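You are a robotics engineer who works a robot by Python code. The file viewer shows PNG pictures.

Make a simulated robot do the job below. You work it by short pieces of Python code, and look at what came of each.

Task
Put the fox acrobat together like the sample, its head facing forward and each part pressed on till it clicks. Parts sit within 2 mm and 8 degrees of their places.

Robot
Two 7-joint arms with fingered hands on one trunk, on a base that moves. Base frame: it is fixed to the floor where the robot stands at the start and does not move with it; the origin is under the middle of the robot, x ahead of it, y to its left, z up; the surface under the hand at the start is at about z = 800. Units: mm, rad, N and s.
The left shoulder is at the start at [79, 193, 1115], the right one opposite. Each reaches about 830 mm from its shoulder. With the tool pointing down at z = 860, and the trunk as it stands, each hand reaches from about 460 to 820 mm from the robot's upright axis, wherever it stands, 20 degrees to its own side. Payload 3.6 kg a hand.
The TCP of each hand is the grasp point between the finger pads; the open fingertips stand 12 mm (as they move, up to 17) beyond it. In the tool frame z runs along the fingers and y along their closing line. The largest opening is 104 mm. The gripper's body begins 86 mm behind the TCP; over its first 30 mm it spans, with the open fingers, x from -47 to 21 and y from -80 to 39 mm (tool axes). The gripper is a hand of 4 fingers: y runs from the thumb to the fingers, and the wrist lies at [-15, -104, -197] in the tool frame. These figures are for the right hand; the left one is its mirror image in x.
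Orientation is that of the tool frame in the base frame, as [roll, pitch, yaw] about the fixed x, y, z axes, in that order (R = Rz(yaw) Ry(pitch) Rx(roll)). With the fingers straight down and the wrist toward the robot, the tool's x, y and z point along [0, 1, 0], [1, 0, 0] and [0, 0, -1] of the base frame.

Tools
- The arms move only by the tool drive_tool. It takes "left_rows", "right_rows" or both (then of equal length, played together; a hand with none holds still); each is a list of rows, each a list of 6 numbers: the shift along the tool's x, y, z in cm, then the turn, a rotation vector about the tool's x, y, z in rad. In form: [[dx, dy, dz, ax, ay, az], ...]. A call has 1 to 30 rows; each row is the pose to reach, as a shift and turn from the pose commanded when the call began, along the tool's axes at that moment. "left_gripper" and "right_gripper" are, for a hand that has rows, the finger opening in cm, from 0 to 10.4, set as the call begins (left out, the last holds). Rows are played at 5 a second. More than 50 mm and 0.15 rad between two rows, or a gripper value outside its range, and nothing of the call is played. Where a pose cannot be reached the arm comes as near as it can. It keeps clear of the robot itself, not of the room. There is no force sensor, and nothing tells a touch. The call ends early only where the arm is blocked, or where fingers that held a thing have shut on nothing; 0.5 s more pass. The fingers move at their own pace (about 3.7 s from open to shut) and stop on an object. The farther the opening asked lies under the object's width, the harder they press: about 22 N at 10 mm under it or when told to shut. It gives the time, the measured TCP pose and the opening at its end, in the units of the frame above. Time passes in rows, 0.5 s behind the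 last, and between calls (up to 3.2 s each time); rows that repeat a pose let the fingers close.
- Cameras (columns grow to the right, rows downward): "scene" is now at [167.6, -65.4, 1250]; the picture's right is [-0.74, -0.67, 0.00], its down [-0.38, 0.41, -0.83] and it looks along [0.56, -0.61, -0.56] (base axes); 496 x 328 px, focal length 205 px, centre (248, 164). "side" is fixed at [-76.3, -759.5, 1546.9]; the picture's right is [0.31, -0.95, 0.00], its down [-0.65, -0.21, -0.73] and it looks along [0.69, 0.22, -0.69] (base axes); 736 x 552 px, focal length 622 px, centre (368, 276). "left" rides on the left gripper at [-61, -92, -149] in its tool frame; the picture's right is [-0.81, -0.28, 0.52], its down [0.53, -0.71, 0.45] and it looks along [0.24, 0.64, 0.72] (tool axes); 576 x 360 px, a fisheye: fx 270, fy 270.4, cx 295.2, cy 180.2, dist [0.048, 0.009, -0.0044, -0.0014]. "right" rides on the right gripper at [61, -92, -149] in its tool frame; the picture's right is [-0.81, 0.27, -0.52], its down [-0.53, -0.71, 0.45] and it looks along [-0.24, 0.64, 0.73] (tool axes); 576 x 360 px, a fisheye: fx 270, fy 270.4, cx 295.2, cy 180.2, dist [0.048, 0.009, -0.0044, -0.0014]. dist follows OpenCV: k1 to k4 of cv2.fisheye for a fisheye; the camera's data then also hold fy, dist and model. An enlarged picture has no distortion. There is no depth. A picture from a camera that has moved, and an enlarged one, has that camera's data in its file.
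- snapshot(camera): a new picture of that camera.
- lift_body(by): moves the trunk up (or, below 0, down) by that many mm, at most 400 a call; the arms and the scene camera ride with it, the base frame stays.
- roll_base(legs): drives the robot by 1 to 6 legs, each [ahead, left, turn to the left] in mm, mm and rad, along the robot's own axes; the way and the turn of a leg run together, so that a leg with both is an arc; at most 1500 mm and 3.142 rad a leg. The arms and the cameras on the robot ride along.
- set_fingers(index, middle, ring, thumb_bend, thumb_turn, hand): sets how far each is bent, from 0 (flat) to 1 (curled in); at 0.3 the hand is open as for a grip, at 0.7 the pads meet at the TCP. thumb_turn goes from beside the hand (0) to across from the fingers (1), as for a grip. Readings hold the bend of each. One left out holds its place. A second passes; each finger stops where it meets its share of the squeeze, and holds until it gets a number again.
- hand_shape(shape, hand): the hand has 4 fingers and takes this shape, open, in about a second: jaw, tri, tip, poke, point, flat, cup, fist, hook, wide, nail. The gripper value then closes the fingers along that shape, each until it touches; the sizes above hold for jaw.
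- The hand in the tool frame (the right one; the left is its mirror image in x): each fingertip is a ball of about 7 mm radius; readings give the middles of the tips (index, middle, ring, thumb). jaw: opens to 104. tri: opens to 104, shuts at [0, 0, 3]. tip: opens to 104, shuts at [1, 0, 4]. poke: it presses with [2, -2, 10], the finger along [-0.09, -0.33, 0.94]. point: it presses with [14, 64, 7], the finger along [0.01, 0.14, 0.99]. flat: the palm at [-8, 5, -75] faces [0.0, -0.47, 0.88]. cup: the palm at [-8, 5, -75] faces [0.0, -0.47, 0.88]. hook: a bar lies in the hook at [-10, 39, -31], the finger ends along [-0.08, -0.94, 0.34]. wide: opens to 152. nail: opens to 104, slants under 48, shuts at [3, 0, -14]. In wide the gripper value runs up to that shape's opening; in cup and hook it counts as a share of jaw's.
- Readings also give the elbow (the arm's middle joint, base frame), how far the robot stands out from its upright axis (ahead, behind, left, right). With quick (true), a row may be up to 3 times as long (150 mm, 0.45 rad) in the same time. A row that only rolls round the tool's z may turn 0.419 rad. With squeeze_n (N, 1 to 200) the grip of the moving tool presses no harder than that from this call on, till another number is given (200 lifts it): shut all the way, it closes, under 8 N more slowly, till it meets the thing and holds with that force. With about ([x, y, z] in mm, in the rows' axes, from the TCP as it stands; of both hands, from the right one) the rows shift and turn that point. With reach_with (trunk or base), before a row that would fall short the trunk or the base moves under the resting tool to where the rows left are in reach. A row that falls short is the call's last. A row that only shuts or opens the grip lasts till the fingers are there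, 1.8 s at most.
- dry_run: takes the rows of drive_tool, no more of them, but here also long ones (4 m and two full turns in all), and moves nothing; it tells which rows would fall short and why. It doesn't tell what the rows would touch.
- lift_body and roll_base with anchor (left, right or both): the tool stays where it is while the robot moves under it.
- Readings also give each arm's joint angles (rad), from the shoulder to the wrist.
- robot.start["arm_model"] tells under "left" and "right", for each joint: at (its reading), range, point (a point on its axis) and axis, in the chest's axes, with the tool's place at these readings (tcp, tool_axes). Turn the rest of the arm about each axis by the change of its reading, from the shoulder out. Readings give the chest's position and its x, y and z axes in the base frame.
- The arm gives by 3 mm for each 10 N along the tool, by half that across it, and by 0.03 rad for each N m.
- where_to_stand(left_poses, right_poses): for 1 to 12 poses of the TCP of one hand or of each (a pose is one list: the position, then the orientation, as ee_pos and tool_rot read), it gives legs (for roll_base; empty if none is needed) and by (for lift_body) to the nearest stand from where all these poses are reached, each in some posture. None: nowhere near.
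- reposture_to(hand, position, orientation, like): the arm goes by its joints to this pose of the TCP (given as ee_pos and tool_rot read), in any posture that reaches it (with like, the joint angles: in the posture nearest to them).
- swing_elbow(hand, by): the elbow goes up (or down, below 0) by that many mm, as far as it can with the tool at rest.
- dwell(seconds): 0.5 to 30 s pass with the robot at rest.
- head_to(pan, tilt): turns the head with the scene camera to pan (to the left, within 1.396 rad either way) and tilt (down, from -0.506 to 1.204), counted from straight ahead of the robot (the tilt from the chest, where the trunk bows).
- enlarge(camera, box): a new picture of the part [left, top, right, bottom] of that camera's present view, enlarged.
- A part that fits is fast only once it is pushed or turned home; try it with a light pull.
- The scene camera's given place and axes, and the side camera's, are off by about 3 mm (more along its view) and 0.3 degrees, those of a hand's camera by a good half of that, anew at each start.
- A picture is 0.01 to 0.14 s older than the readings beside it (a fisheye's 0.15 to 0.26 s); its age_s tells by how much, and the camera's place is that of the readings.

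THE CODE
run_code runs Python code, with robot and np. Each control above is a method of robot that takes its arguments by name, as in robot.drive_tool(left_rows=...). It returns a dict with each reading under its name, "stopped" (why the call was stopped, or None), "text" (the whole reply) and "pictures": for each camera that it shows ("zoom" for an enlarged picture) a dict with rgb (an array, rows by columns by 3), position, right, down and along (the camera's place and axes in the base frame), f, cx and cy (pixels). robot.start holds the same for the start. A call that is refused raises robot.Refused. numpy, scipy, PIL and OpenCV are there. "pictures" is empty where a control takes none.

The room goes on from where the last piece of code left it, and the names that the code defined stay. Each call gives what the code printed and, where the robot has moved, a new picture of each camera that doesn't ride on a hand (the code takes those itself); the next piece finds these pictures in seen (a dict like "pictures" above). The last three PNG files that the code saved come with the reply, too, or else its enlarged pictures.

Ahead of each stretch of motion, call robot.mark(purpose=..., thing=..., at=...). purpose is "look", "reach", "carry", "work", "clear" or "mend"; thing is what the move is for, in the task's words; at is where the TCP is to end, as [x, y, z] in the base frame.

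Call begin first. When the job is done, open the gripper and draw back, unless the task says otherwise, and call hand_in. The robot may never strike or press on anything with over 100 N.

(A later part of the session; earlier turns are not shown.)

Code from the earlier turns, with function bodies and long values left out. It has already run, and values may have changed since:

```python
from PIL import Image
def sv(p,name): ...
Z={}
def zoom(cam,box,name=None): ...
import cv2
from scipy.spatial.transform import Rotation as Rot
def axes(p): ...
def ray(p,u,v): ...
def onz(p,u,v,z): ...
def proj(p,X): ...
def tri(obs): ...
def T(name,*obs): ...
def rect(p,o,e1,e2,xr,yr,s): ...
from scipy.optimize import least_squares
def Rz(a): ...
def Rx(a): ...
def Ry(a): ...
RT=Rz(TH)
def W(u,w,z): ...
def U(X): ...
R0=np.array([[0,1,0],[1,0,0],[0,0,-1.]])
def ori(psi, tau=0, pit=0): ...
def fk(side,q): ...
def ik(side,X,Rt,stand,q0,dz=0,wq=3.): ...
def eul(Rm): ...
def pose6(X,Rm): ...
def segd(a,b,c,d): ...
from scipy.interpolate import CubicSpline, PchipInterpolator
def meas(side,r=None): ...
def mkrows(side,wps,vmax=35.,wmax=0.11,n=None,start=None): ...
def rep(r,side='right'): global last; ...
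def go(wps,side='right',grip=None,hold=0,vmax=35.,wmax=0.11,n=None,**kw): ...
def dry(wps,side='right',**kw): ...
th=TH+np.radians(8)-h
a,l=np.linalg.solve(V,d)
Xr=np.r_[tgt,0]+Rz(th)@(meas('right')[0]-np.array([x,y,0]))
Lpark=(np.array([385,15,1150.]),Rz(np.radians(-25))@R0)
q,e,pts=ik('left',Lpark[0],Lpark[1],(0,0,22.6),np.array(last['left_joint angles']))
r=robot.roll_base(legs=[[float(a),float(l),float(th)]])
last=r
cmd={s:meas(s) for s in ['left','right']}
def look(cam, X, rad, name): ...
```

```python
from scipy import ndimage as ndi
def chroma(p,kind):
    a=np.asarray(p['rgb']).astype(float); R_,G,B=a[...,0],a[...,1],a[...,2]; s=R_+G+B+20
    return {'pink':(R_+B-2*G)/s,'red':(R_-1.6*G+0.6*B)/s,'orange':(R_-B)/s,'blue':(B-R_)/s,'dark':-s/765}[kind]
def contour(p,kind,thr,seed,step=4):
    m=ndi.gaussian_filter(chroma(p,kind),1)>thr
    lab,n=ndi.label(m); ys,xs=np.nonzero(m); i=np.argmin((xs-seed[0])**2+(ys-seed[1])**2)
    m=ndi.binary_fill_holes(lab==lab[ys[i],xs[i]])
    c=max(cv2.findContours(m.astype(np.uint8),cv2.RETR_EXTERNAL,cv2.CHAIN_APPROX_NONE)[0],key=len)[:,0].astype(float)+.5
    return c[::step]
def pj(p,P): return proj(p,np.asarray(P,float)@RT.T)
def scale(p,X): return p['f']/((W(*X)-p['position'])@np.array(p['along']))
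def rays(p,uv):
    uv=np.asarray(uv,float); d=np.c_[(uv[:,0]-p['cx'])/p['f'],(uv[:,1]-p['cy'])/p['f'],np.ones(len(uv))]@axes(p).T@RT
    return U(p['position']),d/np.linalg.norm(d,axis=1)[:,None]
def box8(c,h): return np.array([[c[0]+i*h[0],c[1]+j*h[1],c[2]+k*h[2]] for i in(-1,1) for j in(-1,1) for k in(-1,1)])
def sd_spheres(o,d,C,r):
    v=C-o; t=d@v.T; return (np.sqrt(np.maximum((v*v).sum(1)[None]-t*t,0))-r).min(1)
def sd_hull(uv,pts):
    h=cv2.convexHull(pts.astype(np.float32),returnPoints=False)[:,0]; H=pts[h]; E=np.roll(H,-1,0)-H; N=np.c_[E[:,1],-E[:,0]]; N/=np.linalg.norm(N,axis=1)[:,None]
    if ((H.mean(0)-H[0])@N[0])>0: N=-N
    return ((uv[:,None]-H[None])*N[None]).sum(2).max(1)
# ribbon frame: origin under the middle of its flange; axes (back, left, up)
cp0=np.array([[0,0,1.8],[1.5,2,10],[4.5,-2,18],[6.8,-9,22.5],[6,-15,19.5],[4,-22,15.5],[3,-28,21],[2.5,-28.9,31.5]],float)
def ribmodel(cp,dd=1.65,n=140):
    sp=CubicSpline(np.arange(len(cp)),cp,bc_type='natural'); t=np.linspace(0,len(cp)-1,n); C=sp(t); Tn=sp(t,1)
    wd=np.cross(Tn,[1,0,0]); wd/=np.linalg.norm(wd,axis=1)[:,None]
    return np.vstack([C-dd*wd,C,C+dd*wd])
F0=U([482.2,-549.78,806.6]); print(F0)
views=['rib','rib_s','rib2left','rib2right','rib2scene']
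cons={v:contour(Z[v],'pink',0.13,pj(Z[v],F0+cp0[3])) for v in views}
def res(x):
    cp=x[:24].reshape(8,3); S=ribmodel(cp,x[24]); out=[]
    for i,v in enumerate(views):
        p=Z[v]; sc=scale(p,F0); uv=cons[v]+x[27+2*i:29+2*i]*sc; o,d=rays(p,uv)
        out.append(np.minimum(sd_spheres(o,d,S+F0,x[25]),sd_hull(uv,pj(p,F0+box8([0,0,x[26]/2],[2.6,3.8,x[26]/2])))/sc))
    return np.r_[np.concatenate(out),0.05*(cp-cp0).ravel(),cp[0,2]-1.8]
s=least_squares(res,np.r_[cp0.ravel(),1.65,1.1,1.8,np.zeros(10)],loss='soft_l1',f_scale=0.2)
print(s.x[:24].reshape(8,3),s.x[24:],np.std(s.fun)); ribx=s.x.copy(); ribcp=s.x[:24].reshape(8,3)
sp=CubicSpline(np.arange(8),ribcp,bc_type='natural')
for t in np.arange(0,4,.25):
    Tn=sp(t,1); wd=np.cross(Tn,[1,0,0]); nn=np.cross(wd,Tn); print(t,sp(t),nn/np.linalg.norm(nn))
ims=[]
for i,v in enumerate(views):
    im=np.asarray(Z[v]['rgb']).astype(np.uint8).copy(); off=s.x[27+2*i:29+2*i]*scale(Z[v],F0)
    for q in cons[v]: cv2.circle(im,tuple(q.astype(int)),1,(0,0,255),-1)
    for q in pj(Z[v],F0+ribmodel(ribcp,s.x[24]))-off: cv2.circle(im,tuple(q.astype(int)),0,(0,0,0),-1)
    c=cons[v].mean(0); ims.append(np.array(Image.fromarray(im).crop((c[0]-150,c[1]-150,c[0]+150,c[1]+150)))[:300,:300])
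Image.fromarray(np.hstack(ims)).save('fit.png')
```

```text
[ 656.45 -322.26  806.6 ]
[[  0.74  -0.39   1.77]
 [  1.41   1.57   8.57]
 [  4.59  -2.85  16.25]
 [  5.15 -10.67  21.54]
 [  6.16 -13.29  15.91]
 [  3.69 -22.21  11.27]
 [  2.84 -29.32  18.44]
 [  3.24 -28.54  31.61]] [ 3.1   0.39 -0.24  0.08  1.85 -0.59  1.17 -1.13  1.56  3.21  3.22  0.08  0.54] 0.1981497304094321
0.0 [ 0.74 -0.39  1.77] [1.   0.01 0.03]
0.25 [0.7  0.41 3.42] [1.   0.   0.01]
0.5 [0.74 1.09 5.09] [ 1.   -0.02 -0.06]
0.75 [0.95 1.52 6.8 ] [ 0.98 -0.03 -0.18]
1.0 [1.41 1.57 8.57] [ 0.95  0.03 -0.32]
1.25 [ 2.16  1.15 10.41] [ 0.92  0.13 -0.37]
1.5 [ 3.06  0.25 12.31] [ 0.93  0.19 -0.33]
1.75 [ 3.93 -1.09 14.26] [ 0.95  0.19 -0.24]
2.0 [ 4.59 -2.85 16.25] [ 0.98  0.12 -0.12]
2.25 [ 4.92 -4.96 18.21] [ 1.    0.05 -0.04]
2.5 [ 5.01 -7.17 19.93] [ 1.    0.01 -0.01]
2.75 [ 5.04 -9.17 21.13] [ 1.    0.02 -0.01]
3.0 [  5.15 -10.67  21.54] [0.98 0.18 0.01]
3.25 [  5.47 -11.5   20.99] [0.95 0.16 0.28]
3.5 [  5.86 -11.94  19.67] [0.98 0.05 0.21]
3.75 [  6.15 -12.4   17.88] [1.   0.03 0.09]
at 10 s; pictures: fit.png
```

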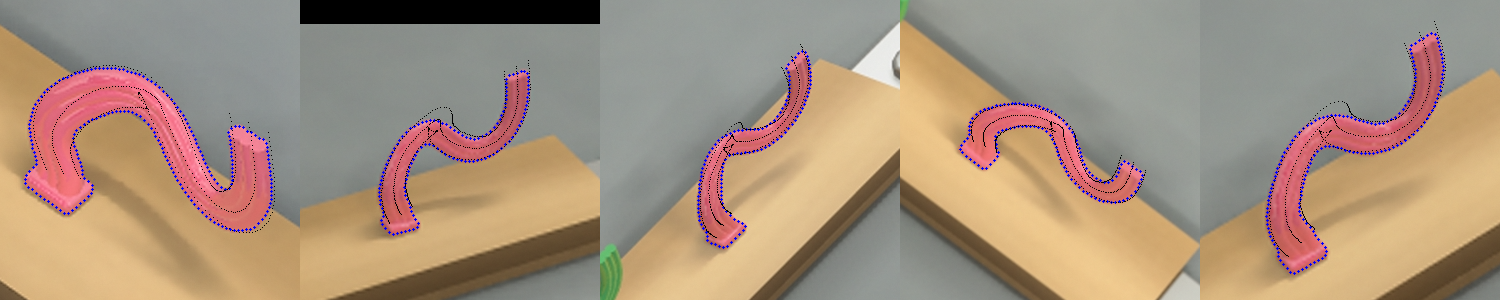

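```python
def sdf_of(p,con):
    m=np.zeros(p['rgb'].shape[:2],np.uint8); cv2.fillPoly(m,[np.floor(con).astype(np.int32)],1)
    return ndi.gaussian_filter(ndi.distance_transform_edt(1-m)-ndi.distance_transform_edt(m),1)
def samp(img,uv): return ndi.map_coordinates(img,[uv[:,1]-.5,uv[:,0]-.5],order=1,mode='nearest')
sdfs={v:sdf_of(Z[v],cons[v]) for v in views}
fl={'rib':(281,312),'rib_s':(196,201),'rib2left':(264,365),'rib2right':(204,272),'rib2scene':(200,263)}
off0=np.array([(pj(Z[v],F0+[0,0,1.8])-fl[v])/scale(Z[v],F0) for v in views]); print(off0)
cp0=np.array([[0,0,1.8],[1.2,2,9],[4.5,-2.5,16],[6,-9,19.5],[5.5,-15,15.5],[3.5,-22,12],[2.5,-29,19],[2.5,-28.9,31]],float)
def res(x):
    cp=x[:24].reshape(8,3); S=ribmodel(cp,x[24]); out=[]
    for i,v in enumerate(views):
        p=Z[v]; sc=scale(p,F0); off=x[27+2*i:29+2*i]*sc; uv=cons[v]+off; o,d=rays(p,uv)
        out.append(np.minimum(sd_spheres(o,d,S+F0,x[25]),sd_hull(uv,pj(p,F0+box8([0,0,x[26]/2],[2.6,3.8,x[26]/2])))/sc))
        out.append(np.maximum(0,samp(sdfs[v],pj(p,S[::4]+F0)-off)/sc+x[25]))
    return np.r_[np.concatenate(out),0.05*(cp-cp0).ravel(),3*(cp[0]-[0,0,1.8]),10*(x[24:27]-[1.7,1.15,1.8]),0.3*(x[27:]-off0.ravel())]
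s=least_squares(res,np.r_[cp0.ravel(),1.7,1.15,1.8,off0.ravel()])
print(s.x[:24].reshape(8,3),s.x[24:],np.std(s.fun)); ribx=s.x.copy(); ribcp=s.x[:24].reshape(8,3)
sp=CubicSpline(np.arange(8),ribcp,bc_type='natural')
for t in np.arange(0,4,.25):
    Tn=sp(t,1); wd=np.cross(Tn,[1,0,0]); nn=np.cross(wd,Tn); print(t,sp(t),nn/np.linalg.norm(nn))
ims=[]
for i,v in enumerate(views):
    im=np.asarray(Z[v]['rgb']).astype(np.uint8).copy(); off=s.x[27+2*i:29+2*i]*scale(Z[v],F0)
    for q in pj(Z[v],F0+ribmodel(ribcp,s.x[24]))-off: cv2.circle(im,tuple(q.astype(int)),0,(0,0,0),-1)
    c=cons[v].mean(0); ims.append(np.array(Image.fromarray(im).crop((c[0]-150,c[1]-150,c[0]+150,c[1]+150)))[:300,:300])
Image.fromarray(np.hstack(ims)).save('fit.png')
```

```text
[[-0.15  0.44]
 [-0.31 -0.58]
 [-1.24  0.34]
 [ 3.8   2.34]
 [-0.05 -0.71]]
[[  0.09  -0.12   1.85]
 [  1.23   1.89   9.47]
 [  3.89  -1.83  15.7 ]
 [  6.27  -8.68  18.43]
 [  5.66 -15.31  14.17]
 [  3.67 -21.75  11.53]
 [  2.51 -28.58  17.71]
 [  2.38 -29.09  29.38]] [ 1.69  1.18  1.76 -0.13  1.59 -0.28  0.72 -1.04  1.25  3.16  3.13  0.26  0.16] 0.1500688071904056
0.0 [ 0.09 -0.12  1.85] [ 1.   -0.03 -0.08]
0.25 [0.29 0.69 3.82] [ 1.   -0.04 -0.09]
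0.5 [0.52 1.38 5.76] [ 0.99 -0.04 -0.12]
0.75 [0.82 1.82 7.65] [ 0.98 -0.03 -0.18]
1.0 [1.23 1.89 9.47] [ 0.97  0.02 -0.26]
1.25 [ 1.76  1.51 11.2 ] [ 0.95  0.11 -0.3 ]
1.5 [ 2.41  0.71 12.82] [ 0.94  0.19 -0.3 ]
1.75 [ 3.13 -0.43 14.33] [ 0.93  0.24 -0.27]
2.0 [ 3.89 -1.83 15.7 ] [ 0.93  0.27 -0.23]
2.25 [ 4.64 -3.41 16.91] [ 0.94  0.29 -0.19]
2.5 [ 5.33 -5.13 17.86] [ 0.95  0.29 -0.13]
2.75 [ 5.9  -6.9  18.41] [ 0.97  0.25 -0.04]
3.0 [ 6.27 -8.68 18.43] [0.99 0.14 0.02]
3.25 [  6.4  -10.42  17.85] [1.   0.01 0.  ]
3.5 [  6.31 -12.11  16.82] [ 1.   -0.07 -0.05]
3.75 [  6.05 -13.74  15.52] [ 0.99 -0.12 -0.1 ]
at 10 s; pictures: fit.png
```

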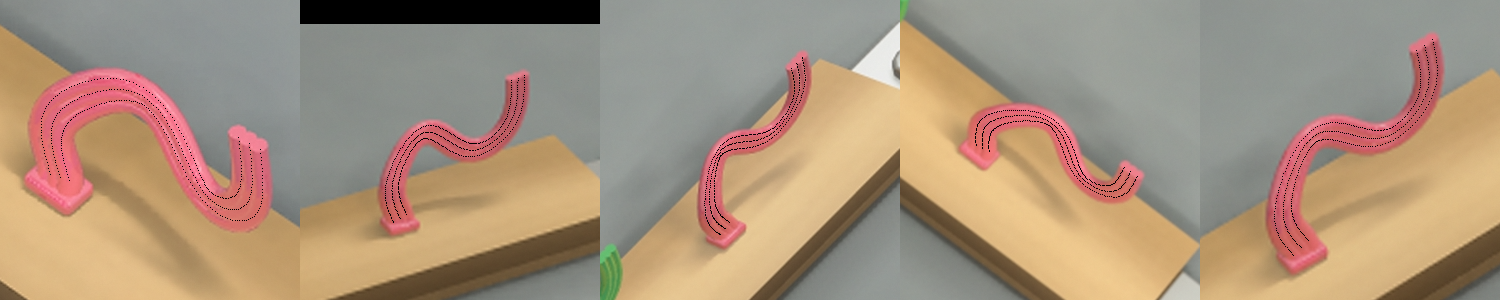

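```python
Grib=F0+sp(1.6); Rrib=ori(12.5,25,16.5); print(Grib,U(Rrib[:,1]),U(Rrib[:,2]))
Xg=W(*Grib)-Rrib@np.array([0.5,0,4])
Xh=Xg+np.array([0,0,32.])
wps=[(W(630,-335,935),ori(11,20,12)),(Xh,Rrib)]
dry(wps)
q,e,pts=ik('right',Xh,Rrib,(139.7,-107,7.8),np.array(last['right_joint angles'])); print(q,e,pts[3],pts[5])
rows=mkrows('right',wps)
assert 'every row is in reach' in robot.dry_run(right_rows=rows)['text']
robot.mark(purpose='reach',thing='pink ribbon',at=[float(v) for v in Xg])
r=go(wps,grip=1.3)
for c in ['right','left','scene']:
    p=look(c,Grib+[0,-5,12],35,'rib3'+c); print(c,U(p['position']),p['f'])
```

```text
[ 659.14 -321.97  820.04] [ 0.94  0.21 -0.28] [-0.16 -0.47 -0.87]
15 rows: every row is in reach
right fingertips at the last pose, as now bent (base frame): [[540.0, -561.0, 836.0], [498.0, -540.0, 900.0], [497.0, -551.0, 915.0], [429.0, -541.0, 870.0]]
[ 1.59  1.01 -1.09  2.08 -2.34  1.73 -2.52] 0.09255573980055447 [ 448.69 -508.23 1028.89] [ 598.39 -262.75 1062.9 ]
t 13.0 stopped None right tcp [ 660.84 -322.4   855.  ] cmd [ 659.94 -320.52  855.72] rot err deg [-0.02  0.26 -0.23] open 9.8
  tips [[-0.5, 14.1, 4.5], [-8.6, -3.6, -47.3], [-25.0, -6.8, -55.3], [0.1, -15.8, 2.7]] bend [0.64, 0.93, 0.95, 0.67, 1.0] q [-0.394, 2.36, 0.576, 2.063, -1.99, 1.066, -2.087] elbow [ 475.79 -461.5  1231.2 ]
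right [ 580.62 -217.9   985.4 ] 1571.3
left [ 413.97  -68.91 1298.3 ] 2148.7
scene [ 316.02 -147.16 1250.1 ] 2678.6
at 13 s; pictures: scene, side, rib3right.png, rib3left.png, rib3scene.png
```

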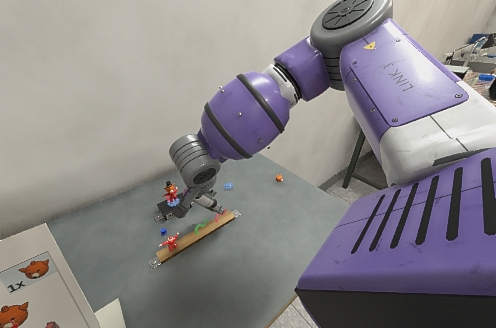

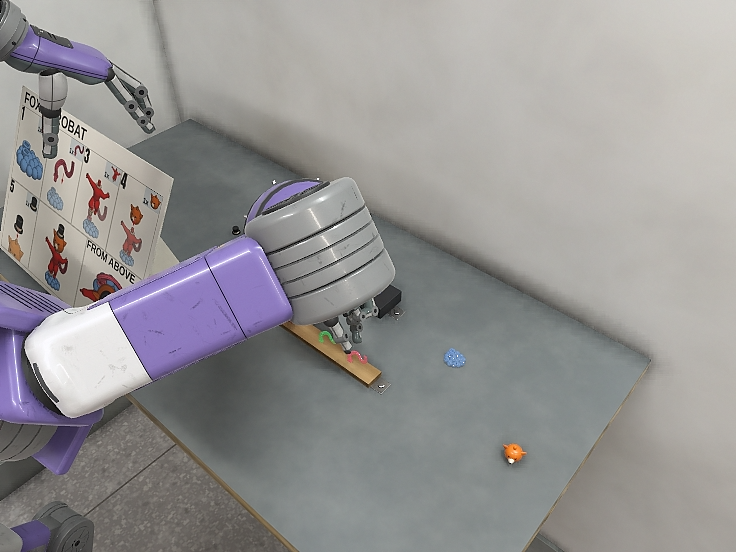

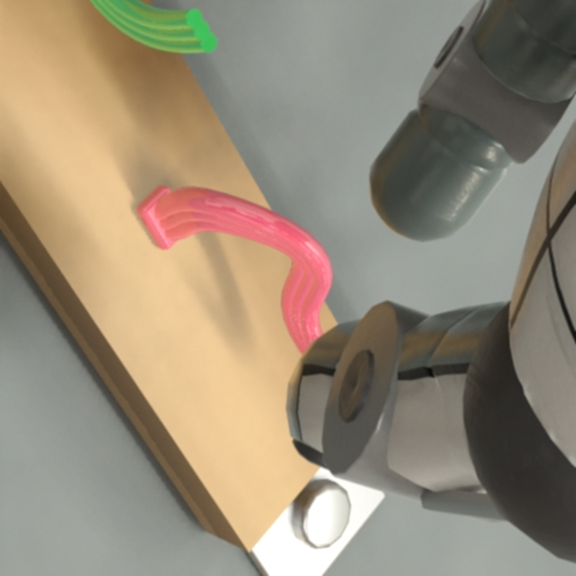

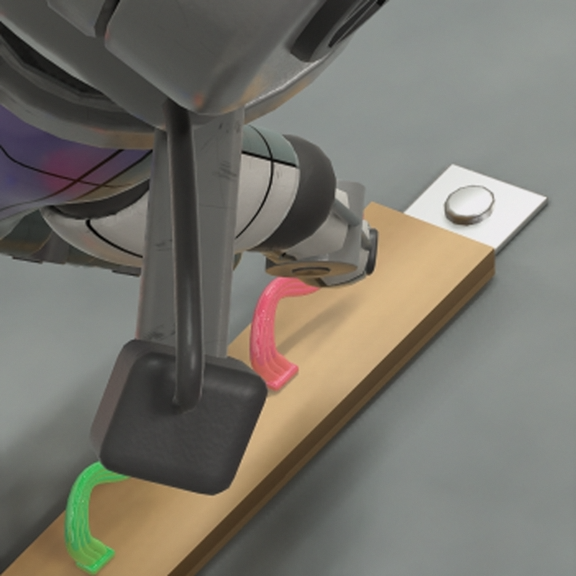

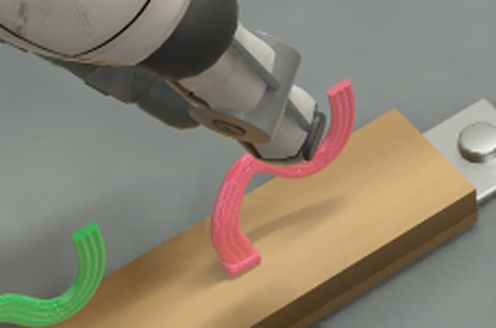

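```python
def tipsU(r=None):
    r=r or last; X,Rm=meas('right',r); return U(np.array(r['right_fingertips'])@Rm.T+X)
def ov(name,sph=(),pts=None,off=(0,0),save=True):
    p=Z[name]; im=np.asarray(p['rgb']).astype(np.uint8).copy()
    for c,r_ in sph:
        o=U(p['position']); d=c-o; d/=np.linalg.norm(d); a=np.cross(d,[0,0,1]); a/=np.linalg.norm(a); b=np.cross(d,a); t=np.linspace(0,2*np.pi,50)[:,None]
        for q in pj(p,np.vstack([c+r_*(np.cos(t)*a+np.sin(t)*b),c]))-off: cv2.circle(im,tuple(q.astype(int)),1,(255,255,0),-1)
    if pts is not None:
        for q in np.atleast_2d(pj(p,pts))-off: cv2.circle(im,tuple(q.astype(int)),0 if len(pts)>60 else 2,(0,0,255),-1)
    if save: Image.fromarray(im).save('ov_'+name+'.png')
    return im
p=look('side',Grib+[0,-5,18],38,'rib3side')
tp=tipsU(); print(tp)
RM=ribmodel(ribcp,1.69)
for v in ['rib3side','rib3right','rib3scene']: ov(v,[(tp[0],7),(tp[3],7)],F0+RM)
```

```text
[[ 673.45 -322.06  847.23]
 [ 667.99 -308.39  900.57]
 [ 671.43 -319.41  915.07]
 [ 645.58 -326.79  857.17]]
at 13 s; pictures: ov_rib3side.png, ov_rib3right.png, ov_rib3scene.png
```

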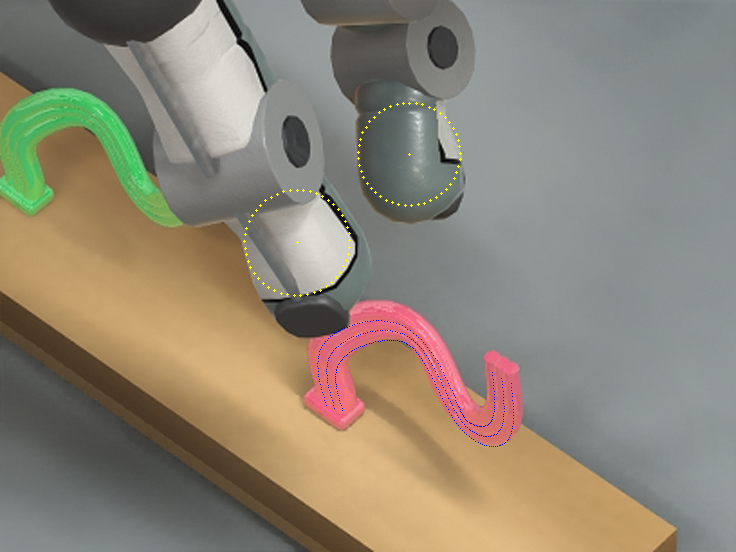

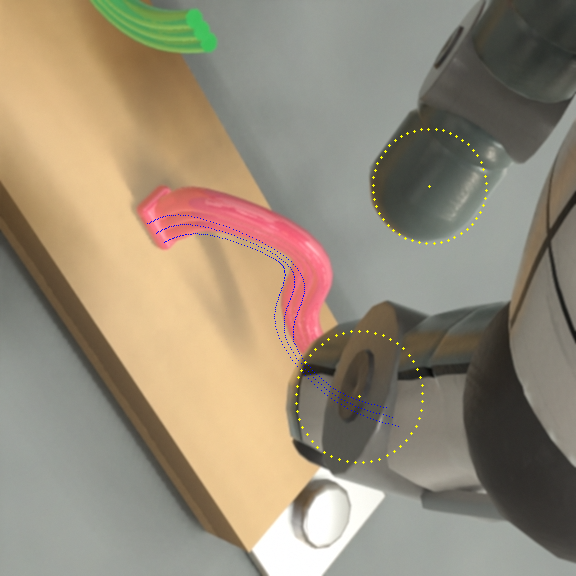

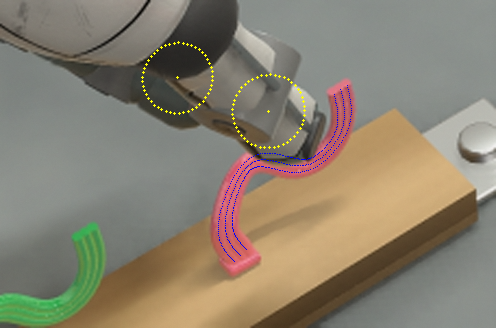

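```python
OBS={}   # point name -> list of (picture, u, v)
def add(n,*o): OBS.setdefault(n,[]).extend(o)
SHOT={}
for n in ['base','head','hat','body','rib','samp','rib3side']: SHOT[n]=('side','fix')
for n in ['body_s','rib_s','samp_s','head_s','base_s2','rack_s']: SHOT[n]=('scene','s0')
SHOT.update({'body_r':('right','r0'),'rib2left':('left','l2'),'rib2right':('right','r2'),'rib2scene':('scene','s2'),'rib3left':('left','l3'),'rib3right':('right','r3'),'rib3scene':('scene','s3')})
add('neck',('body',374,191),('body_s',238,78),('body_r',319,236))
add('handR',('body',215,148),('body_s',133,145),('body_r',233,172))
add('handL',('body',521,298),('body_s',315,79),('body_r',364,299))
add('c2',('body',288,234),('body_s',47,254),('body_r',182,155))
add('bolt1',('body',153,277),('body_r',102,158))
add('ribtip',('rib',471,263),('rib_s',314,50),('rib2left',336,191),('rib2right',358,290),('rib2scene',321,50),('rib3scene',340,86),('rib3side',502,362))
add('ribfoot',('rib',281,310),('rib_s',196,200),('rib2left',264,364),('rib2right',205,271),('rib2scene',199,261),('rib3scene',240,260),('rib3side',334,403),('rib3right',164,217))
add('c3',('rib',668,453),('rib_s',352,112),('rib2left',357,191),('rib2right',426,366),('rib2scene',388,78),('rib3left',372,201),('rib3scene',394,108),('rib3side',675,530))
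add('c4',('rib_s',424,184),('rib2left',482,236),('rib2right',344,463),('rib2scene',488,178),('rib3left',495,249),('rib3scene',476,190),('rib3right',249,551))
add('bolt2',('rib_s',428,152),('rib2left',456,190),('rib2right',423,454),('rib3left',470,201),('rib3right',325,514))
add('pl1',('rib_s',436,125),('rib2left',438,153),('rib2right',481,447),('rib3left',451,164),('rib3right',386,494))
add('pl2',('rib2left',535,188),('rib2right',423,522),('rib3left',549,201))
add('sockB',('base',334,191),('base_s2',206,133))
add('sockF',('base',325,250),('base_s2',241,146))
add('hpeg',('head',385,206),('head_s',252,112))
add('nose',('head',323,409),('head_s',296,193))
add('earL',('head',522,287),('head_s',282,107))
add('shat',('samp',358,93),('samp_s',237,42))
add('snose',('samp',299,243),('samp_s',259,139))
add('searR',('samp',291,108),('samp_s',188,89))
add('searL',('samp',428,187),('samp_s',287,66))
add('idx3',('rib3side',411,170),('rib3right',426,185))
PRI={'idx3':(tp[0],0.5)}
CAMS=['side','scene','left','right']; MOUNT={c:np.zeros(6) for c in CAMS}; SHERR={}
def corr(p,e):
    A=axes(p); q=dict(p); q['position']=np.array(p['position'])+A@e[:3]; B=A@Rot.from_rotvec(e[3:]/1000).as_matrix()
    q['right'],q['down'],q['along']=B.T; return q
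PT={}
def bundle(verbose=True):
    shots=sorted({SHOT[o[0]][1] for n in OBS for o in OBS[n]}-{'fix'}); names=list(OBS)
    P0=np.array([PT[n] if n in PT else (U(tri([(Z[a],u,v) for a,u,v in OBS[n]])[0]) if len(OBS[n])>1 else PRI[n][0]) for n in names])
    byp={}
    for i,n in enumerate(names):
        for a,u,v in OBS[n]: byp.setdefault(a,[]).append((i,u,v))
    byp={a:np.array(v) for a,v in byp.items()}
    ns=len(shots)
    def f(x,det=False):
        M=x[:24].reshape(4,6); S=x[24:24+6*ns].reshape(-1,6); P=x[24+6*ns:].reshape(-1,3)+P0; out=[]
        for a,o in byp.items():
            c,sh=SHOT[a]; e=M[CAMS.index(c)]+(0 if sh=='fix' else S[shots.index(sh)])
            sig={'side':0.00017,'scene':0.0004,'left':0.0005,'right':0.0006}[c]*Z[a]['f']
            rr=(pj(corr(Z[a],e),P[o[:,0].astype(int)])-o[:,1:])/sig; out.append(rr.ravel())
            if det:
                for k in range(len(o)):
                    if np.abs(rr[k]).max()>2.2: print('  outlier',a,names[int(o[k,0])],rr[k]*sig)
        out.append((M/np.array([[2.5,2.5,4,4,4,4]]*2+[[1.4,1.4,2.2,2.3,2.3,2.3]]*2)).ravel())
        out.append((S/np.array([.4,.4,.4,1.5,1.5,1.5])).ravel())
        for n,(m,sg) in PRI.items(): out.append((P[names.index(n)]-m)/sg)
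        return np.concatenate(out)
    s=least_squares(f,np.zeros(24+6*ns+3*len(names)),loss='soft_l1',f_scale=2); x=s.x; f(x,verbose)
    for i,c in enumerate(CAMS): MOUNT[c]=x[6*i:6*i+6]
    for i,sh in enumerate(shots): SHERR[sh]=x[24+6*i:30+6*i]
    for i,n in enumerate(names): PT[n]=x[24+6*ns+3*i:27+6*ns+3*i]+P0[i]
    if verbose: print('cost',s.cost,len(s.fun),MOUNT)
def ZC(n):
    c,sh=SHOT[n]; return corr(Z[n],MOUNT[c]+SHERR.get(sh,0))
bundle()
for n in PT: print(n,PT[n])
print(SHERR)
```

```text
cost 36.8949716699518 229 {'side': array([-0.63,  0.24, -0.46,  2.62,  0.25, -1.83]), 'scene': array([-0.76, -1.21, -0.65,  1.68, -2.19, -0.55]), 'left': array([-0.63, -0.36,  2.2 ,  0.46, -1.27, -0.12]), 'right': array([ 0.37,  0.14,  0.51,  1.78,  0.85, -0.04])}
neck [ 657.82 -197.72  852.96]
handR [ 652.99 -172.96  848.19]
handL [ 663.68 -217.2   842.17]
c2 [ 672.85 -160.64  808.86]
bolt1 [ 658.85 -148.06  802.55]
ribtip [ 660.43 -349.75  840.  ]
ribfoot [ 658.08 -320.76  810.21]
c3 [ 672.8  -370.65  809.12]
c4 [ 642.44 -370.44  809.29]
bolt2 [ 657.94 -383.02  803.21]
pl1 [ 669.61 -392.73  800.32]
pl2 [ 646.14 -392.67  799.48]
sockB [ 776.19 -426.53  808.19]
sockF [ 767.46 -431.24  808.26]
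hpeg [ 683.99 -590.28  823.07]
nose [ 668.61 -594.87  806.69]
earL [ 688.11 -605.58  818.26]
shat [ 785.75 -255.39  901.43]
snose [ 770.37 -255.27  877.26]
searR [ 785.88 -240.08  889.29]
searL [ 785.62 -271.37  889.47]
idx3 [ 673.37 -322.03  847.07]
{'l2': array([-0.12,  0.01,  0.12, -0.11, -1.5 ,  0.25]), 'l3': array([ 0.07, -0.04, -0.05,  0.3 ,  0.85, -0.3 ]), 'r0': array([-0.14, -0.32,  0.01,  2.46, -1.24, -0.03]), 'r2': array([ 0.33,  0.08,  0.22, -0.27,  3.68, -0.31]), 'r3': array([-0.14,  0.24, -0.21, -0.98, -0.85,  0.33]), 's0': array([ 0.06,  0.04,  0.05, -0.29,  0.03, -0.08]), 's2': array([-0.02, -0.02, -0.05,  0.2 , -0.15, -0.23]), 's3': array([-0.06, -0.06, -0.01,  0.32, -0.18,  0.23])}
at 13 s; pictures: none, as the robot has not moved
```

```python
F0=PT['ribfoot']-[0,0,1.76]; Grib=F0+sp(1.55); Rrib=ori(13.5,25,13.5); PIN=np.array([-0.2,-0.2,3.6])
Xg=W(*Grib)-Rrib@PIN
cmd['right']=meas('right')
robot.mark(purpose='reach',thing='pink ribbon',at=[float(v) for v in Xg])
r=go([(Xg,Rrib)],vmax=10)
def shots(tag,X,rad,cams=('side','right','left','scene')):
    for c in cams:
        look(c,X,rad,tag+c); SHOT[tag+c]=(c,'fix' if c=='side' else tag+c); Z['c_'+tag+c]=ZC(tag+c)
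shots('rib4',Grib+[0,-5,0],26)
tp=tipsU(); print(tp,Grib)
for v in ['rib4side','rib4right','rib4scene']: ov('c_'+v,[(tp[0],6.7),(tp[3],8)],F0+RM)
```

```text
t 14.3 stopped None right tcp [ 661.3  -316.47  824.4 ] cmd [ 661.14 -318.38  824.63] rot err deg [-0.15 -0.18  0.26] open 9.8
  tips [[-0.5, 14.1, 4.5], [-8.6, -3.6, -47.3], [-25.0, -6.8, -55.3], [0.1, -15.8, 2.7]] bend [0.64, 0.93, 0.95, 0.67, 1.0] q [-0.478, 2.367, 0.562, 2.087, -2.171, 1.044, -1.948] elbow [ 487.41 -460.02 1212.3 ]
[[ 674.32 -315.73  817.39]
 [ 665.39 -302.75  870.44]
 [ 668.27 -313.82  885.01]
 [ 646.06 -321.28  825.63]] [ 660.63 -320.25  821.58]
at 14 s; pictures: scene, side, ov_c_rib4side.png, ov_c_rib4right.png, ov_c_rib4scene.png
```

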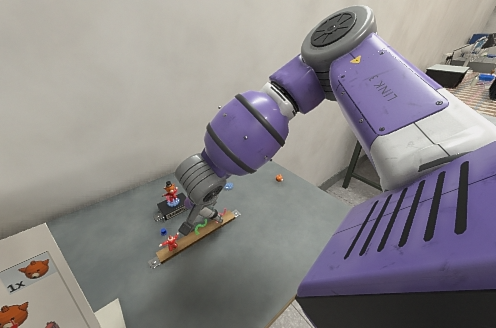

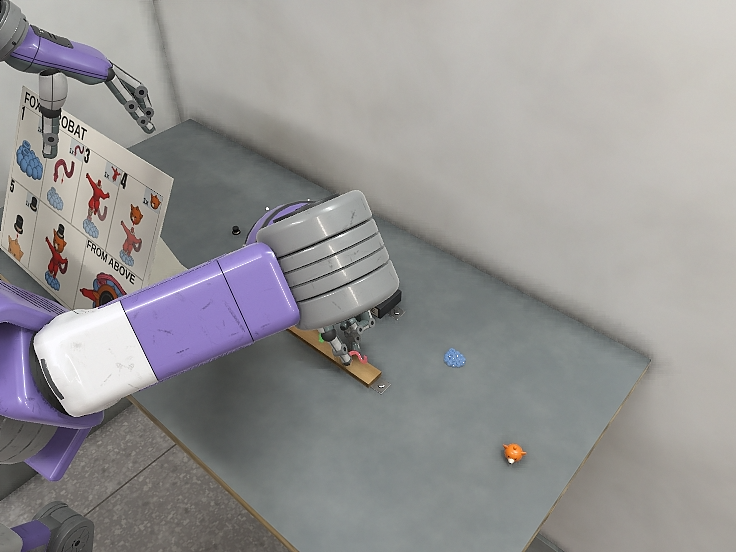

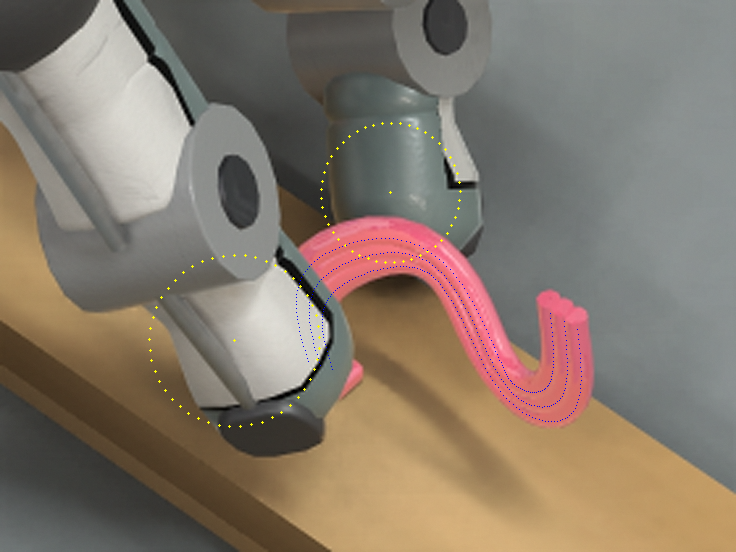

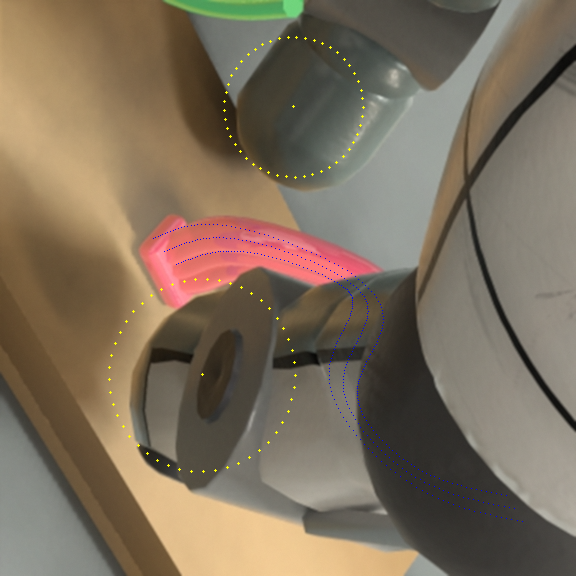

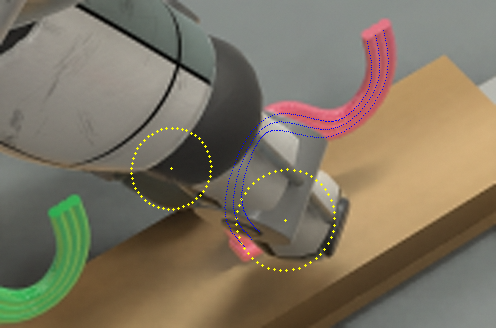

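```python
r=robot.snapshot(camera='right'); print(r.keys()); print(r['text'])
for n in ['R0','right2','rib3right','rib4right']: print(n,U(Z[n]['position']))
print(U(r['pictures']['right']['position']))
X,Rm=meas('right',robot.start); CT=Rm.T@(Z['R0']['position']-X); CR=Rm.T@axes(Z['R0']); print(CT,CR)
def tcp_from(p):
    Rm=axes(p)@CR.T; return np.array(p['position'])-Rm@CT,Rm
for p in [Z['rib3right'],Z['rib4right'],r['pictures']['right']]: print(U(tcp_from(p)[0]))
print(U(meas('right')[0]))
```

```text
dict_keys(['stopped', 'text', 'taken', 'pictures'])
taken
R0 [ 341.01 -183.   1260.1 ]
right2 [ 423.61 -367.64 1262.4 ]
rib3right [ 580.62 -217.9   985.4 ]
rib4right [ 570.57 -216.13  952.2 ]
[ 570.57 -216.13  952.2 ]
[  60.59  -91.62 -148.85] [[-0.81 -0.53 -0.25]
 [ 0.27 -0.72  0.64]
 [-0.52  0.45  0.73]]
[ 661.41 -320.07  854.03]
[ 661.28 -315.36  825.13]
[ 661.28 -315.36  825.13]
[ 661.3  -316.47  824.4 ]
at 14 s; pictures: none, as the robot has not moved
```

```python
def rest(): return tcp_from(robot.snapshot(camera='right')['pictures']['right'])
def tipsU(p=None):
    X,Rm=tcp_from(p) if p is not None else rest(); return U(np.array(last['right_fingertips'])@Rm.T+X)
PRI={'idx3':(tipsU(Z['rib3right'])[0],0.6),'idx4':(tipsU(Z['rib4right'])[0],0.6)}
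add('idx4',('rib4side',401,209),('rib4right',305,120))
add('ribtip',('rib4side',563,308),('rib4scene',376,28))
add('ribfoot',('rib4right',175,259))
bundle()
for n in PT: print(n,PT[n])
print(SHERR,PRI)
F0=PT['ribfoot']-[0,0,1.76]; Grib=F0+sp(1.55)
tp=tipsU(); print(tp,Grib)
X,Rm=rest(); print('pinch point',U(X+Rm@PIN),'in tool',Rm.T@(W(*Grib)-X))
for v in ['rib4side','rib4right','rib4left']:
    Z['c_'+v]=ZC(v); ov('c_'+v,[(tp[0],6.7),(tp[3],8)],F0+RM)
```

```text
cost 46.472306506641736 254 {'side': array([-1.07,  0.25,  0.77,  4.18, -1.01, -2.02]), 'scene': array([-1.63, -0.95, -1.25,  1.65, -3.82,  0.19]), 'left': array([-0.91,  0.01,  3.33, -0.16, -2.15,  0.04]), 'right': array([-0.57, -1.68,  0.81,  1.81,  0.43, -0.78])}
neck [ 657.84 -195.64  853.73]
handR [ 652.99 -170.89  849.  ]
handL [ 663.73 -215.08  842.92]
c2 [ 672.83 -158.53  809.75]
bolt1 [ 658.77 -146.05  803.57]
ribtip [ 660.58 -347.57  840.55]
ribfoot [ 658.16 -318.59  810.94]
c3 [ 672.99 -368.39  809.71]
c4 [ 642.84 -368.32  809.63]
bolt2 [ 658.26 -380.8   803.62]
pl1 [ 669.89 -390.46  800.76]
pl2 [ 646.51 -390.45  799.87]
sockB [ 776.34 -424.13  808.81]
sockF [ 767.62 -428.84  808.87]
hpeg [ 684.37 -587.88  823.36]
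nose [ 669.02 -592.45  806.98]
earL [ 688.5  -603.15  818.54]
shat [ 785.68 -253.24  902.21]
snose [ 770.33 -253.1   878.04]
searR [ 785.8  -237.92  890.1 ]
searL [ 785.57 -269.19  890.23]
idx3 [ 673.52 -319.83  847.39]
idx4 [ 674.5  -314.82  817.  ]
{'l2': array([-0.12,  0.03,  0.13, -0.25, -1.69,  0.26]), 'l3': array([ 0.05, -0.02, -0.04,  0.19,  0.66, -0.25]), 'r0': array([-0.11, -0.32,  0.01,  2.6 , -1.  ,  0.01]), 'r2': array([ 0.29,  0.09,  0.21, -0.3 ,  2.89, -0.38]), 'r3': array([ 0.12,  0.29, -0.32, -1.69, -0.08, -0.2 ]), 's0': array([ 0.08, -0.01,  0.04,  0.18,  0.13,  0.05]), 's2': array([-0.02,  0.01, -0.04, -0.  , -0.12, -0.28]), 's3': array([-0.05, -0.03, -0.01,  0.11, -0.15,  0.19]), 'rib4right': array([-0.36, -0.19,  0.12,  0.53, -0.92,  0.24]), 'rib4scene': array([-0.04,  0.01, -0.01, -0.07, -0.34,  0.07])} {'idx3': (array([ 674.02, -319.64,  846.29]), 0.6), 'idx4': (array([ 674.32, -314.57,  818.14]), 0.6)}
[[ 674.32 -314.57  818.14]
 [ 665.25 -301.69  871.19]
 [ 668.14 -312.76  885.75]
 [ 646.06 -320.22  826.33]] [ 660.71 -318.09  822.31]
pinch point [ 660.8  -317.24  822.08] in tool [-0.99 -0.54  3.8 ]
at 14 s; pictures: ov_c_rib4side.png, ov_c_rib4right.png, ov_c_rib4left.png
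```

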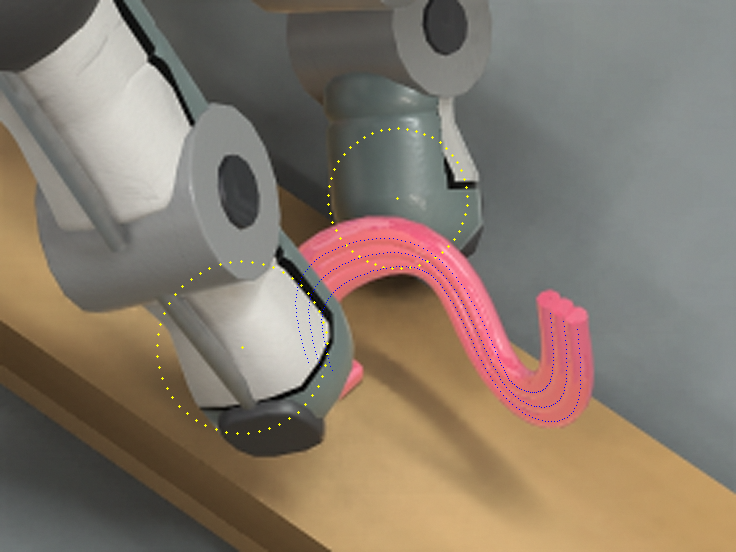

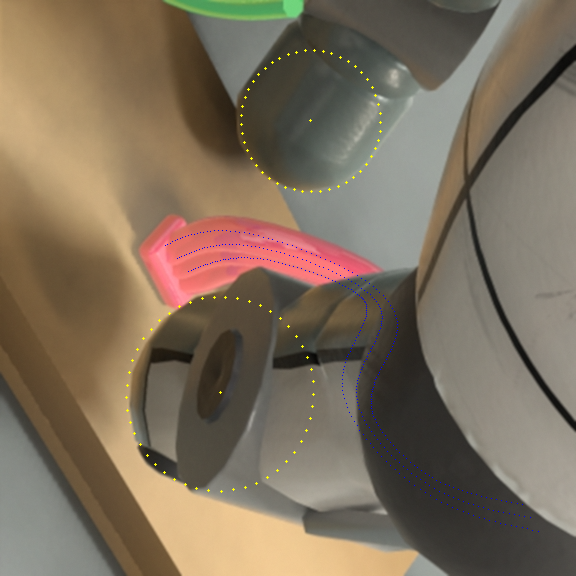

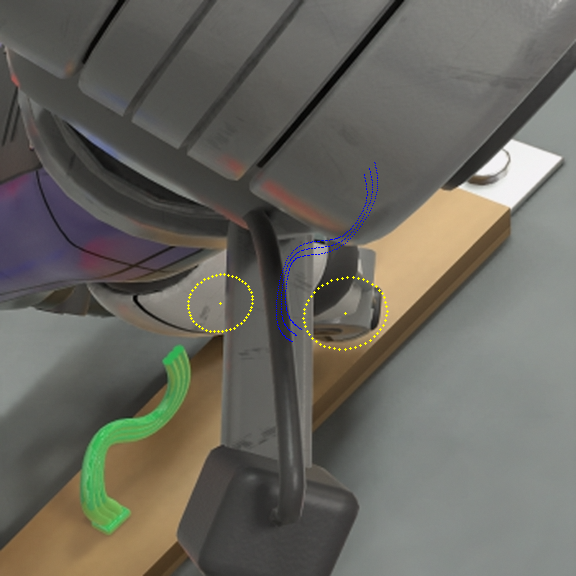

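```python
def rel(d,rot=None,pivot=None):
    # target from the commanded pose: shift d (table frame) and turn rot (deg, table axes) about pivot (table frame)
    X,Rm=cmd['right']
    if rot is not None:
        Q=Rot.from_rotvec(RT@np.radians(rot)).as_matrix()
        if pivot is not None:
            a=W(*pivot)-rest()[0]; X=X+a-Q@a
        Rm=Q@Rm
    return (X+W(*d),Rm)
def mark(purpose,thing,X): robot.mark(purpose=purpose,thing=thing,at=[float(v) for v in X])
t_=rel([-0.4,-0.2,0.8]); mark('reach','pink ribbon',t_[0])
r=go([t_],n=1,hold=5,grip=0)
shots('rib5',Grib+[0,-8,0],26,('side','right','scene'))
tp=tipsU(); print(tp,U(rest()[0]))
for v in ['rib5side','rib5right','rib5scene']: ov('c_'+v,[(tp[0],6.7),(tp[3],8)],F0+RM)
```

```text
t 16.2 stopped None right tcp [ 660.83 -318.72  825.9 ] cmd [ 660.74 -318.58  825.43] rot err deg [-0.03 -0.69  0.27] open 1.0
  tips [[1.6, 10.6, 5.1], [-9.4, -3.3, -57.7], [-25.1, -5.6, -65.3], [0.4, -6.1, 2.0]] bend [0.64, 1.0, 1.0, 0.71, 1.0] q [-0.475, 2.36, 0.56, 2.096, -2.183, 1.045, -1.943] elbow [ 485.38 -463.46 1214.  ]
[[ 669.31 -315.81  818.28]
 [ 665.43 -299.53  881.35]
 [ 668.85 -310.    895.08]
 [ 654.17 -319.35  825.24]] [ 660.25 -317.33  825.81]
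at 16 s; pictures: scene, side, ov_c_rib5side.png, ov_c_rib5right.png, ov_c_rib5scene.png
```

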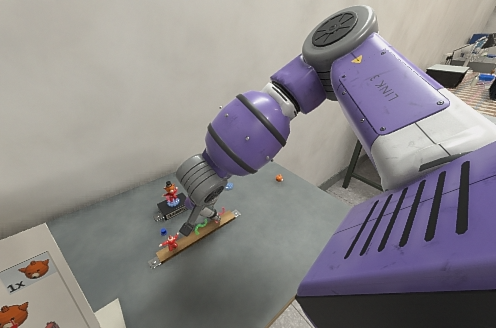

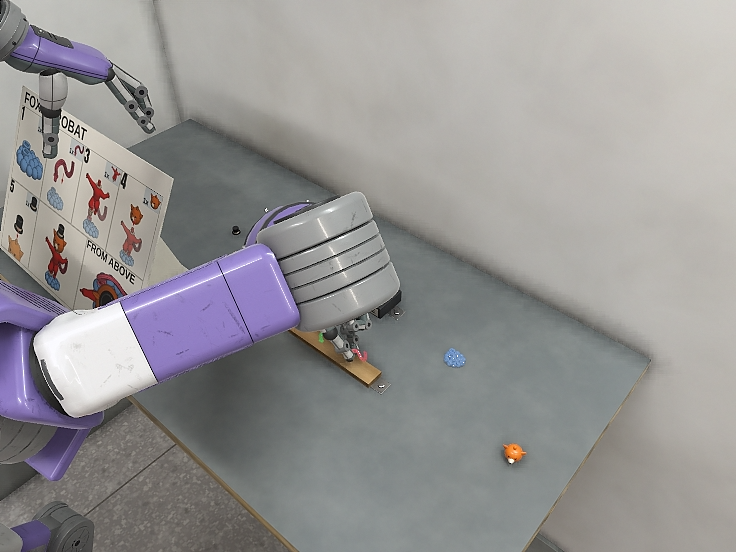

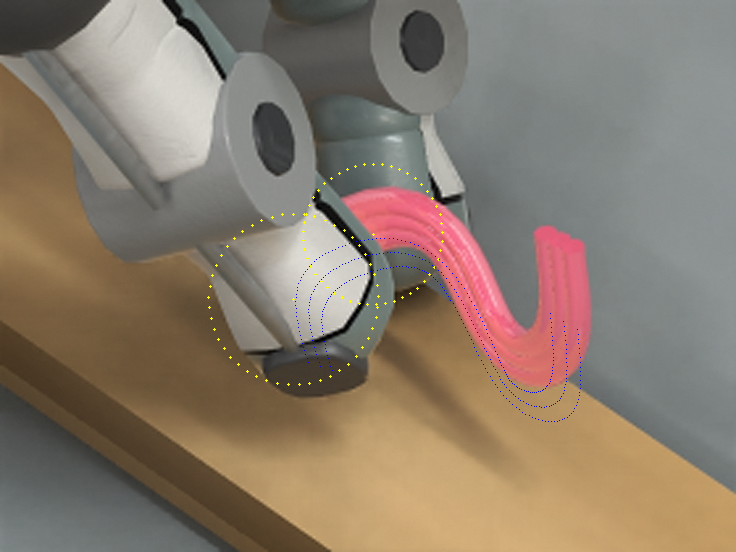

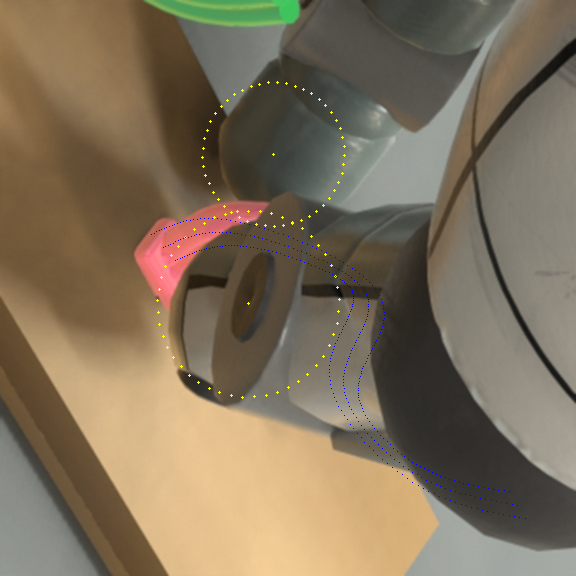

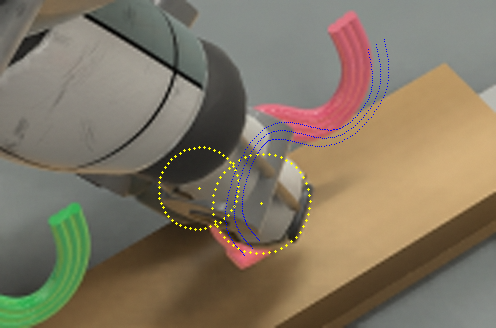

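```python
def allcont(p,kind,thr,near,maxd,step=4,minA=60):
    m=(ndi.gaussian_filter(chroma(p,kind),1)>thr)
    m=ndi.binary_fill_holes(m).astype(np.uint8); out=[]
    for c in cv2.findContours(m,cv2.RETR_EXTERNAL,cv2.CHAIN_APPROX_NONE)[0]:
        if cv2.contourArea(c)<minA: continue
        c=c[::step,0].astype(float)+.5; d=np.linalg.norm(c[:,None]-near[None],axis=2).min(1)
        H,Wd=m.shape; ok=(d<maxd)&(c[:,0]>2)&(c[:,1]>2)&(c[:,0]<Wd-2)&(c[:,1]<H-2); out.append(c[ok])
    return np.vstack(out) if out else np.zeros((0,2))
RIB=dict(S=RM,r=1.18,boxes=[box8([0,0,.88],[2.6,3.8,.88]),box8([0,0,-2.1],[1.5,2,2.1])],kind='pink',thr=0.13)
def fitpose(M,views,t0,rv0=(0,0,0),boxes=None,maxd=9,draw=True,extra=None):
    boxes=M['boxes'] if boxes is None else boxes
    x=np.r_[t0,rv0].astype(float)
    def tf(x,P): return P@Rot.from_rotvec(np.radians(x[3:6])).as_matrix().T+x[:3]
    C={v:allcont(Z[v],M['kind'],M['thr'],pj(Z[v],tf(x,np.vstack([M['S']]+boxes))),maxd*scale(Z[v],t0)) for v in views}
    def f(x,cs):
        out=[]
        for v in views:
            if len(C[v])==0: continue
            p=Z[v]; o,d=rays(p,C[v]); sd=sd_spheres(o,d,tf(x,M['S']),M['r'])
            for b in boxes: sd=np.minimum(sd,sd_hull(C[v],pj(p,tf(x,b)))/scale(p,t0))
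            out.append(np.where(sd>0,sd,-cs*np.sqrt(1-np.exp(-(sd/cs)**2))))
        if extra: out.append(extra(x))
        return np.concatenate(out)
    for cs in (1.5,0.6,0.3): s=least_squares(f,x,args=(cs,)); x=s.x
    print('pose',x,'rms',np.std(s.fun).round(3),'sd',np.sqrt(np.diag(np.linalg.pinv(s.jac.T@s.jac)))*0.3)
    if draw:
        for v in views:
            im=ov(v,pts=tf(x,M['S']),save=False)
            for b in boxes:
                q=pj(Z[v],tf(x,b))
                for i in range(8):
                    for k in (1,2,4):
                        if not i&k: cv2.line(im,tuple((q[i]*16-8).astype(int)),tuple((q[i|k]*16-8).astype(int)),(0,0,0),1,cv2.LINE_AA,4)
            Image.fromarray(im).save('ov_'+v+'.png')
    return x
x5=fitpose(RIB,['c_rib5side','c_rib5right','c_rib5scene'],F0,(-5,8,3),boxes=RIB['boxes'][:1]); print(F0)
```

```text
pose [ 657.57 -318.68  811.09   -7.35    9.25   -0.01] rms 0.199 sd [0.1  0.08 0.1  0.24 0.43 0.32]
[ 658.16 -318.59  809.18]
at 16 s; pictures: ov_c_rib5side.png, ov_c_rib5right.png, ov_c_rib5scene.png
```

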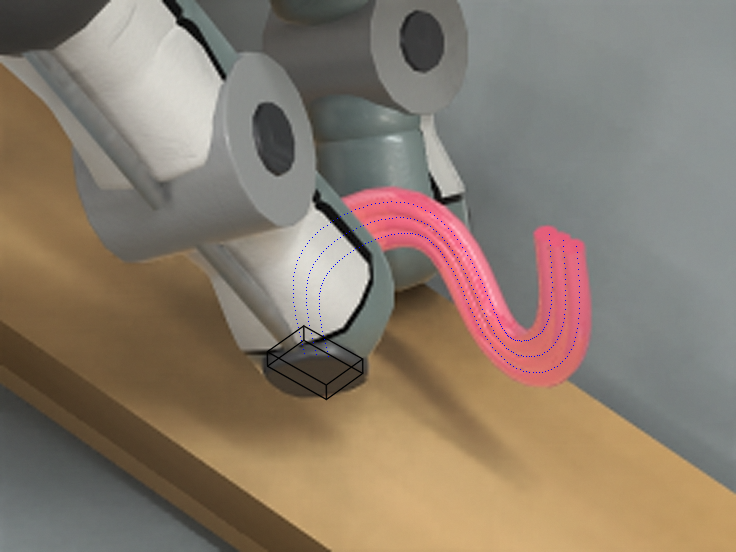

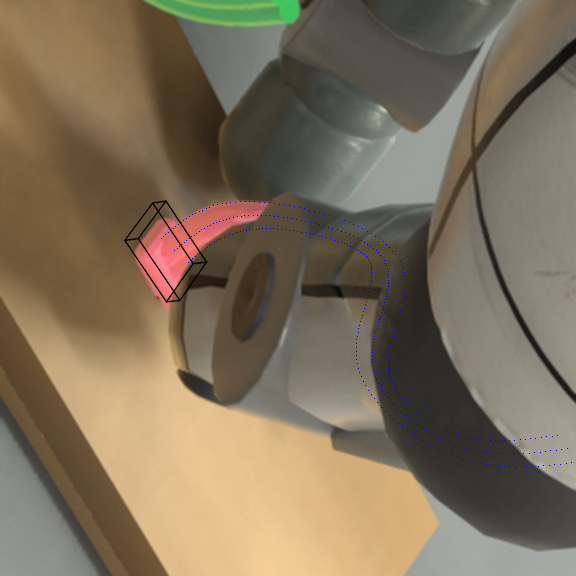

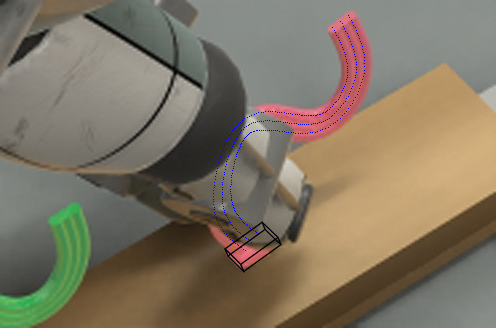

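```python
w_=[rel([-1.5,-0.8,2]),rel([-1.8,-1,16])]; mark('carry','pink ribbon',W(778.5,-423,825))
r=go(w_,vmax=5)
shots('rib6',Grib+[0,-8,10],30,('side','right','scene'))
tp=tipsU(); print(tp,U(rest()[0]))
```

```text
t 17.8 stopped None right tcp [ 658.74 -318.4   841.4 ] cmd [ 658.94 -319.58  841.43] rot err deg [-0.11 -0.12  0.12] open 0.0
  tips [[1.8, 0.2, 2.0], [-8.4, -2.2, -58.7], [-25.5, -4.5, -65.9], [-6.8, -1.0, 0.5]] bend [0.72, 1.0, 1.0, 0.73, 1.0] q [-0.422, 2.351, 0.557, 2.114, -2.131, 1.056, -1.979] elbow [ 477.41 -465.91 1223.  ]
[[ 657.89 -316.01  839.25]
 [ 664.85 -297.14  897.47]
 [ 668.74 -308.95  911.43]
 [ 659.59 -322.94  844.42]] [ 658.46 -316.66  841.81]
at 18 s; pictures: scene, side, rib6side.png, rib6right.png, rib6scene.png
```

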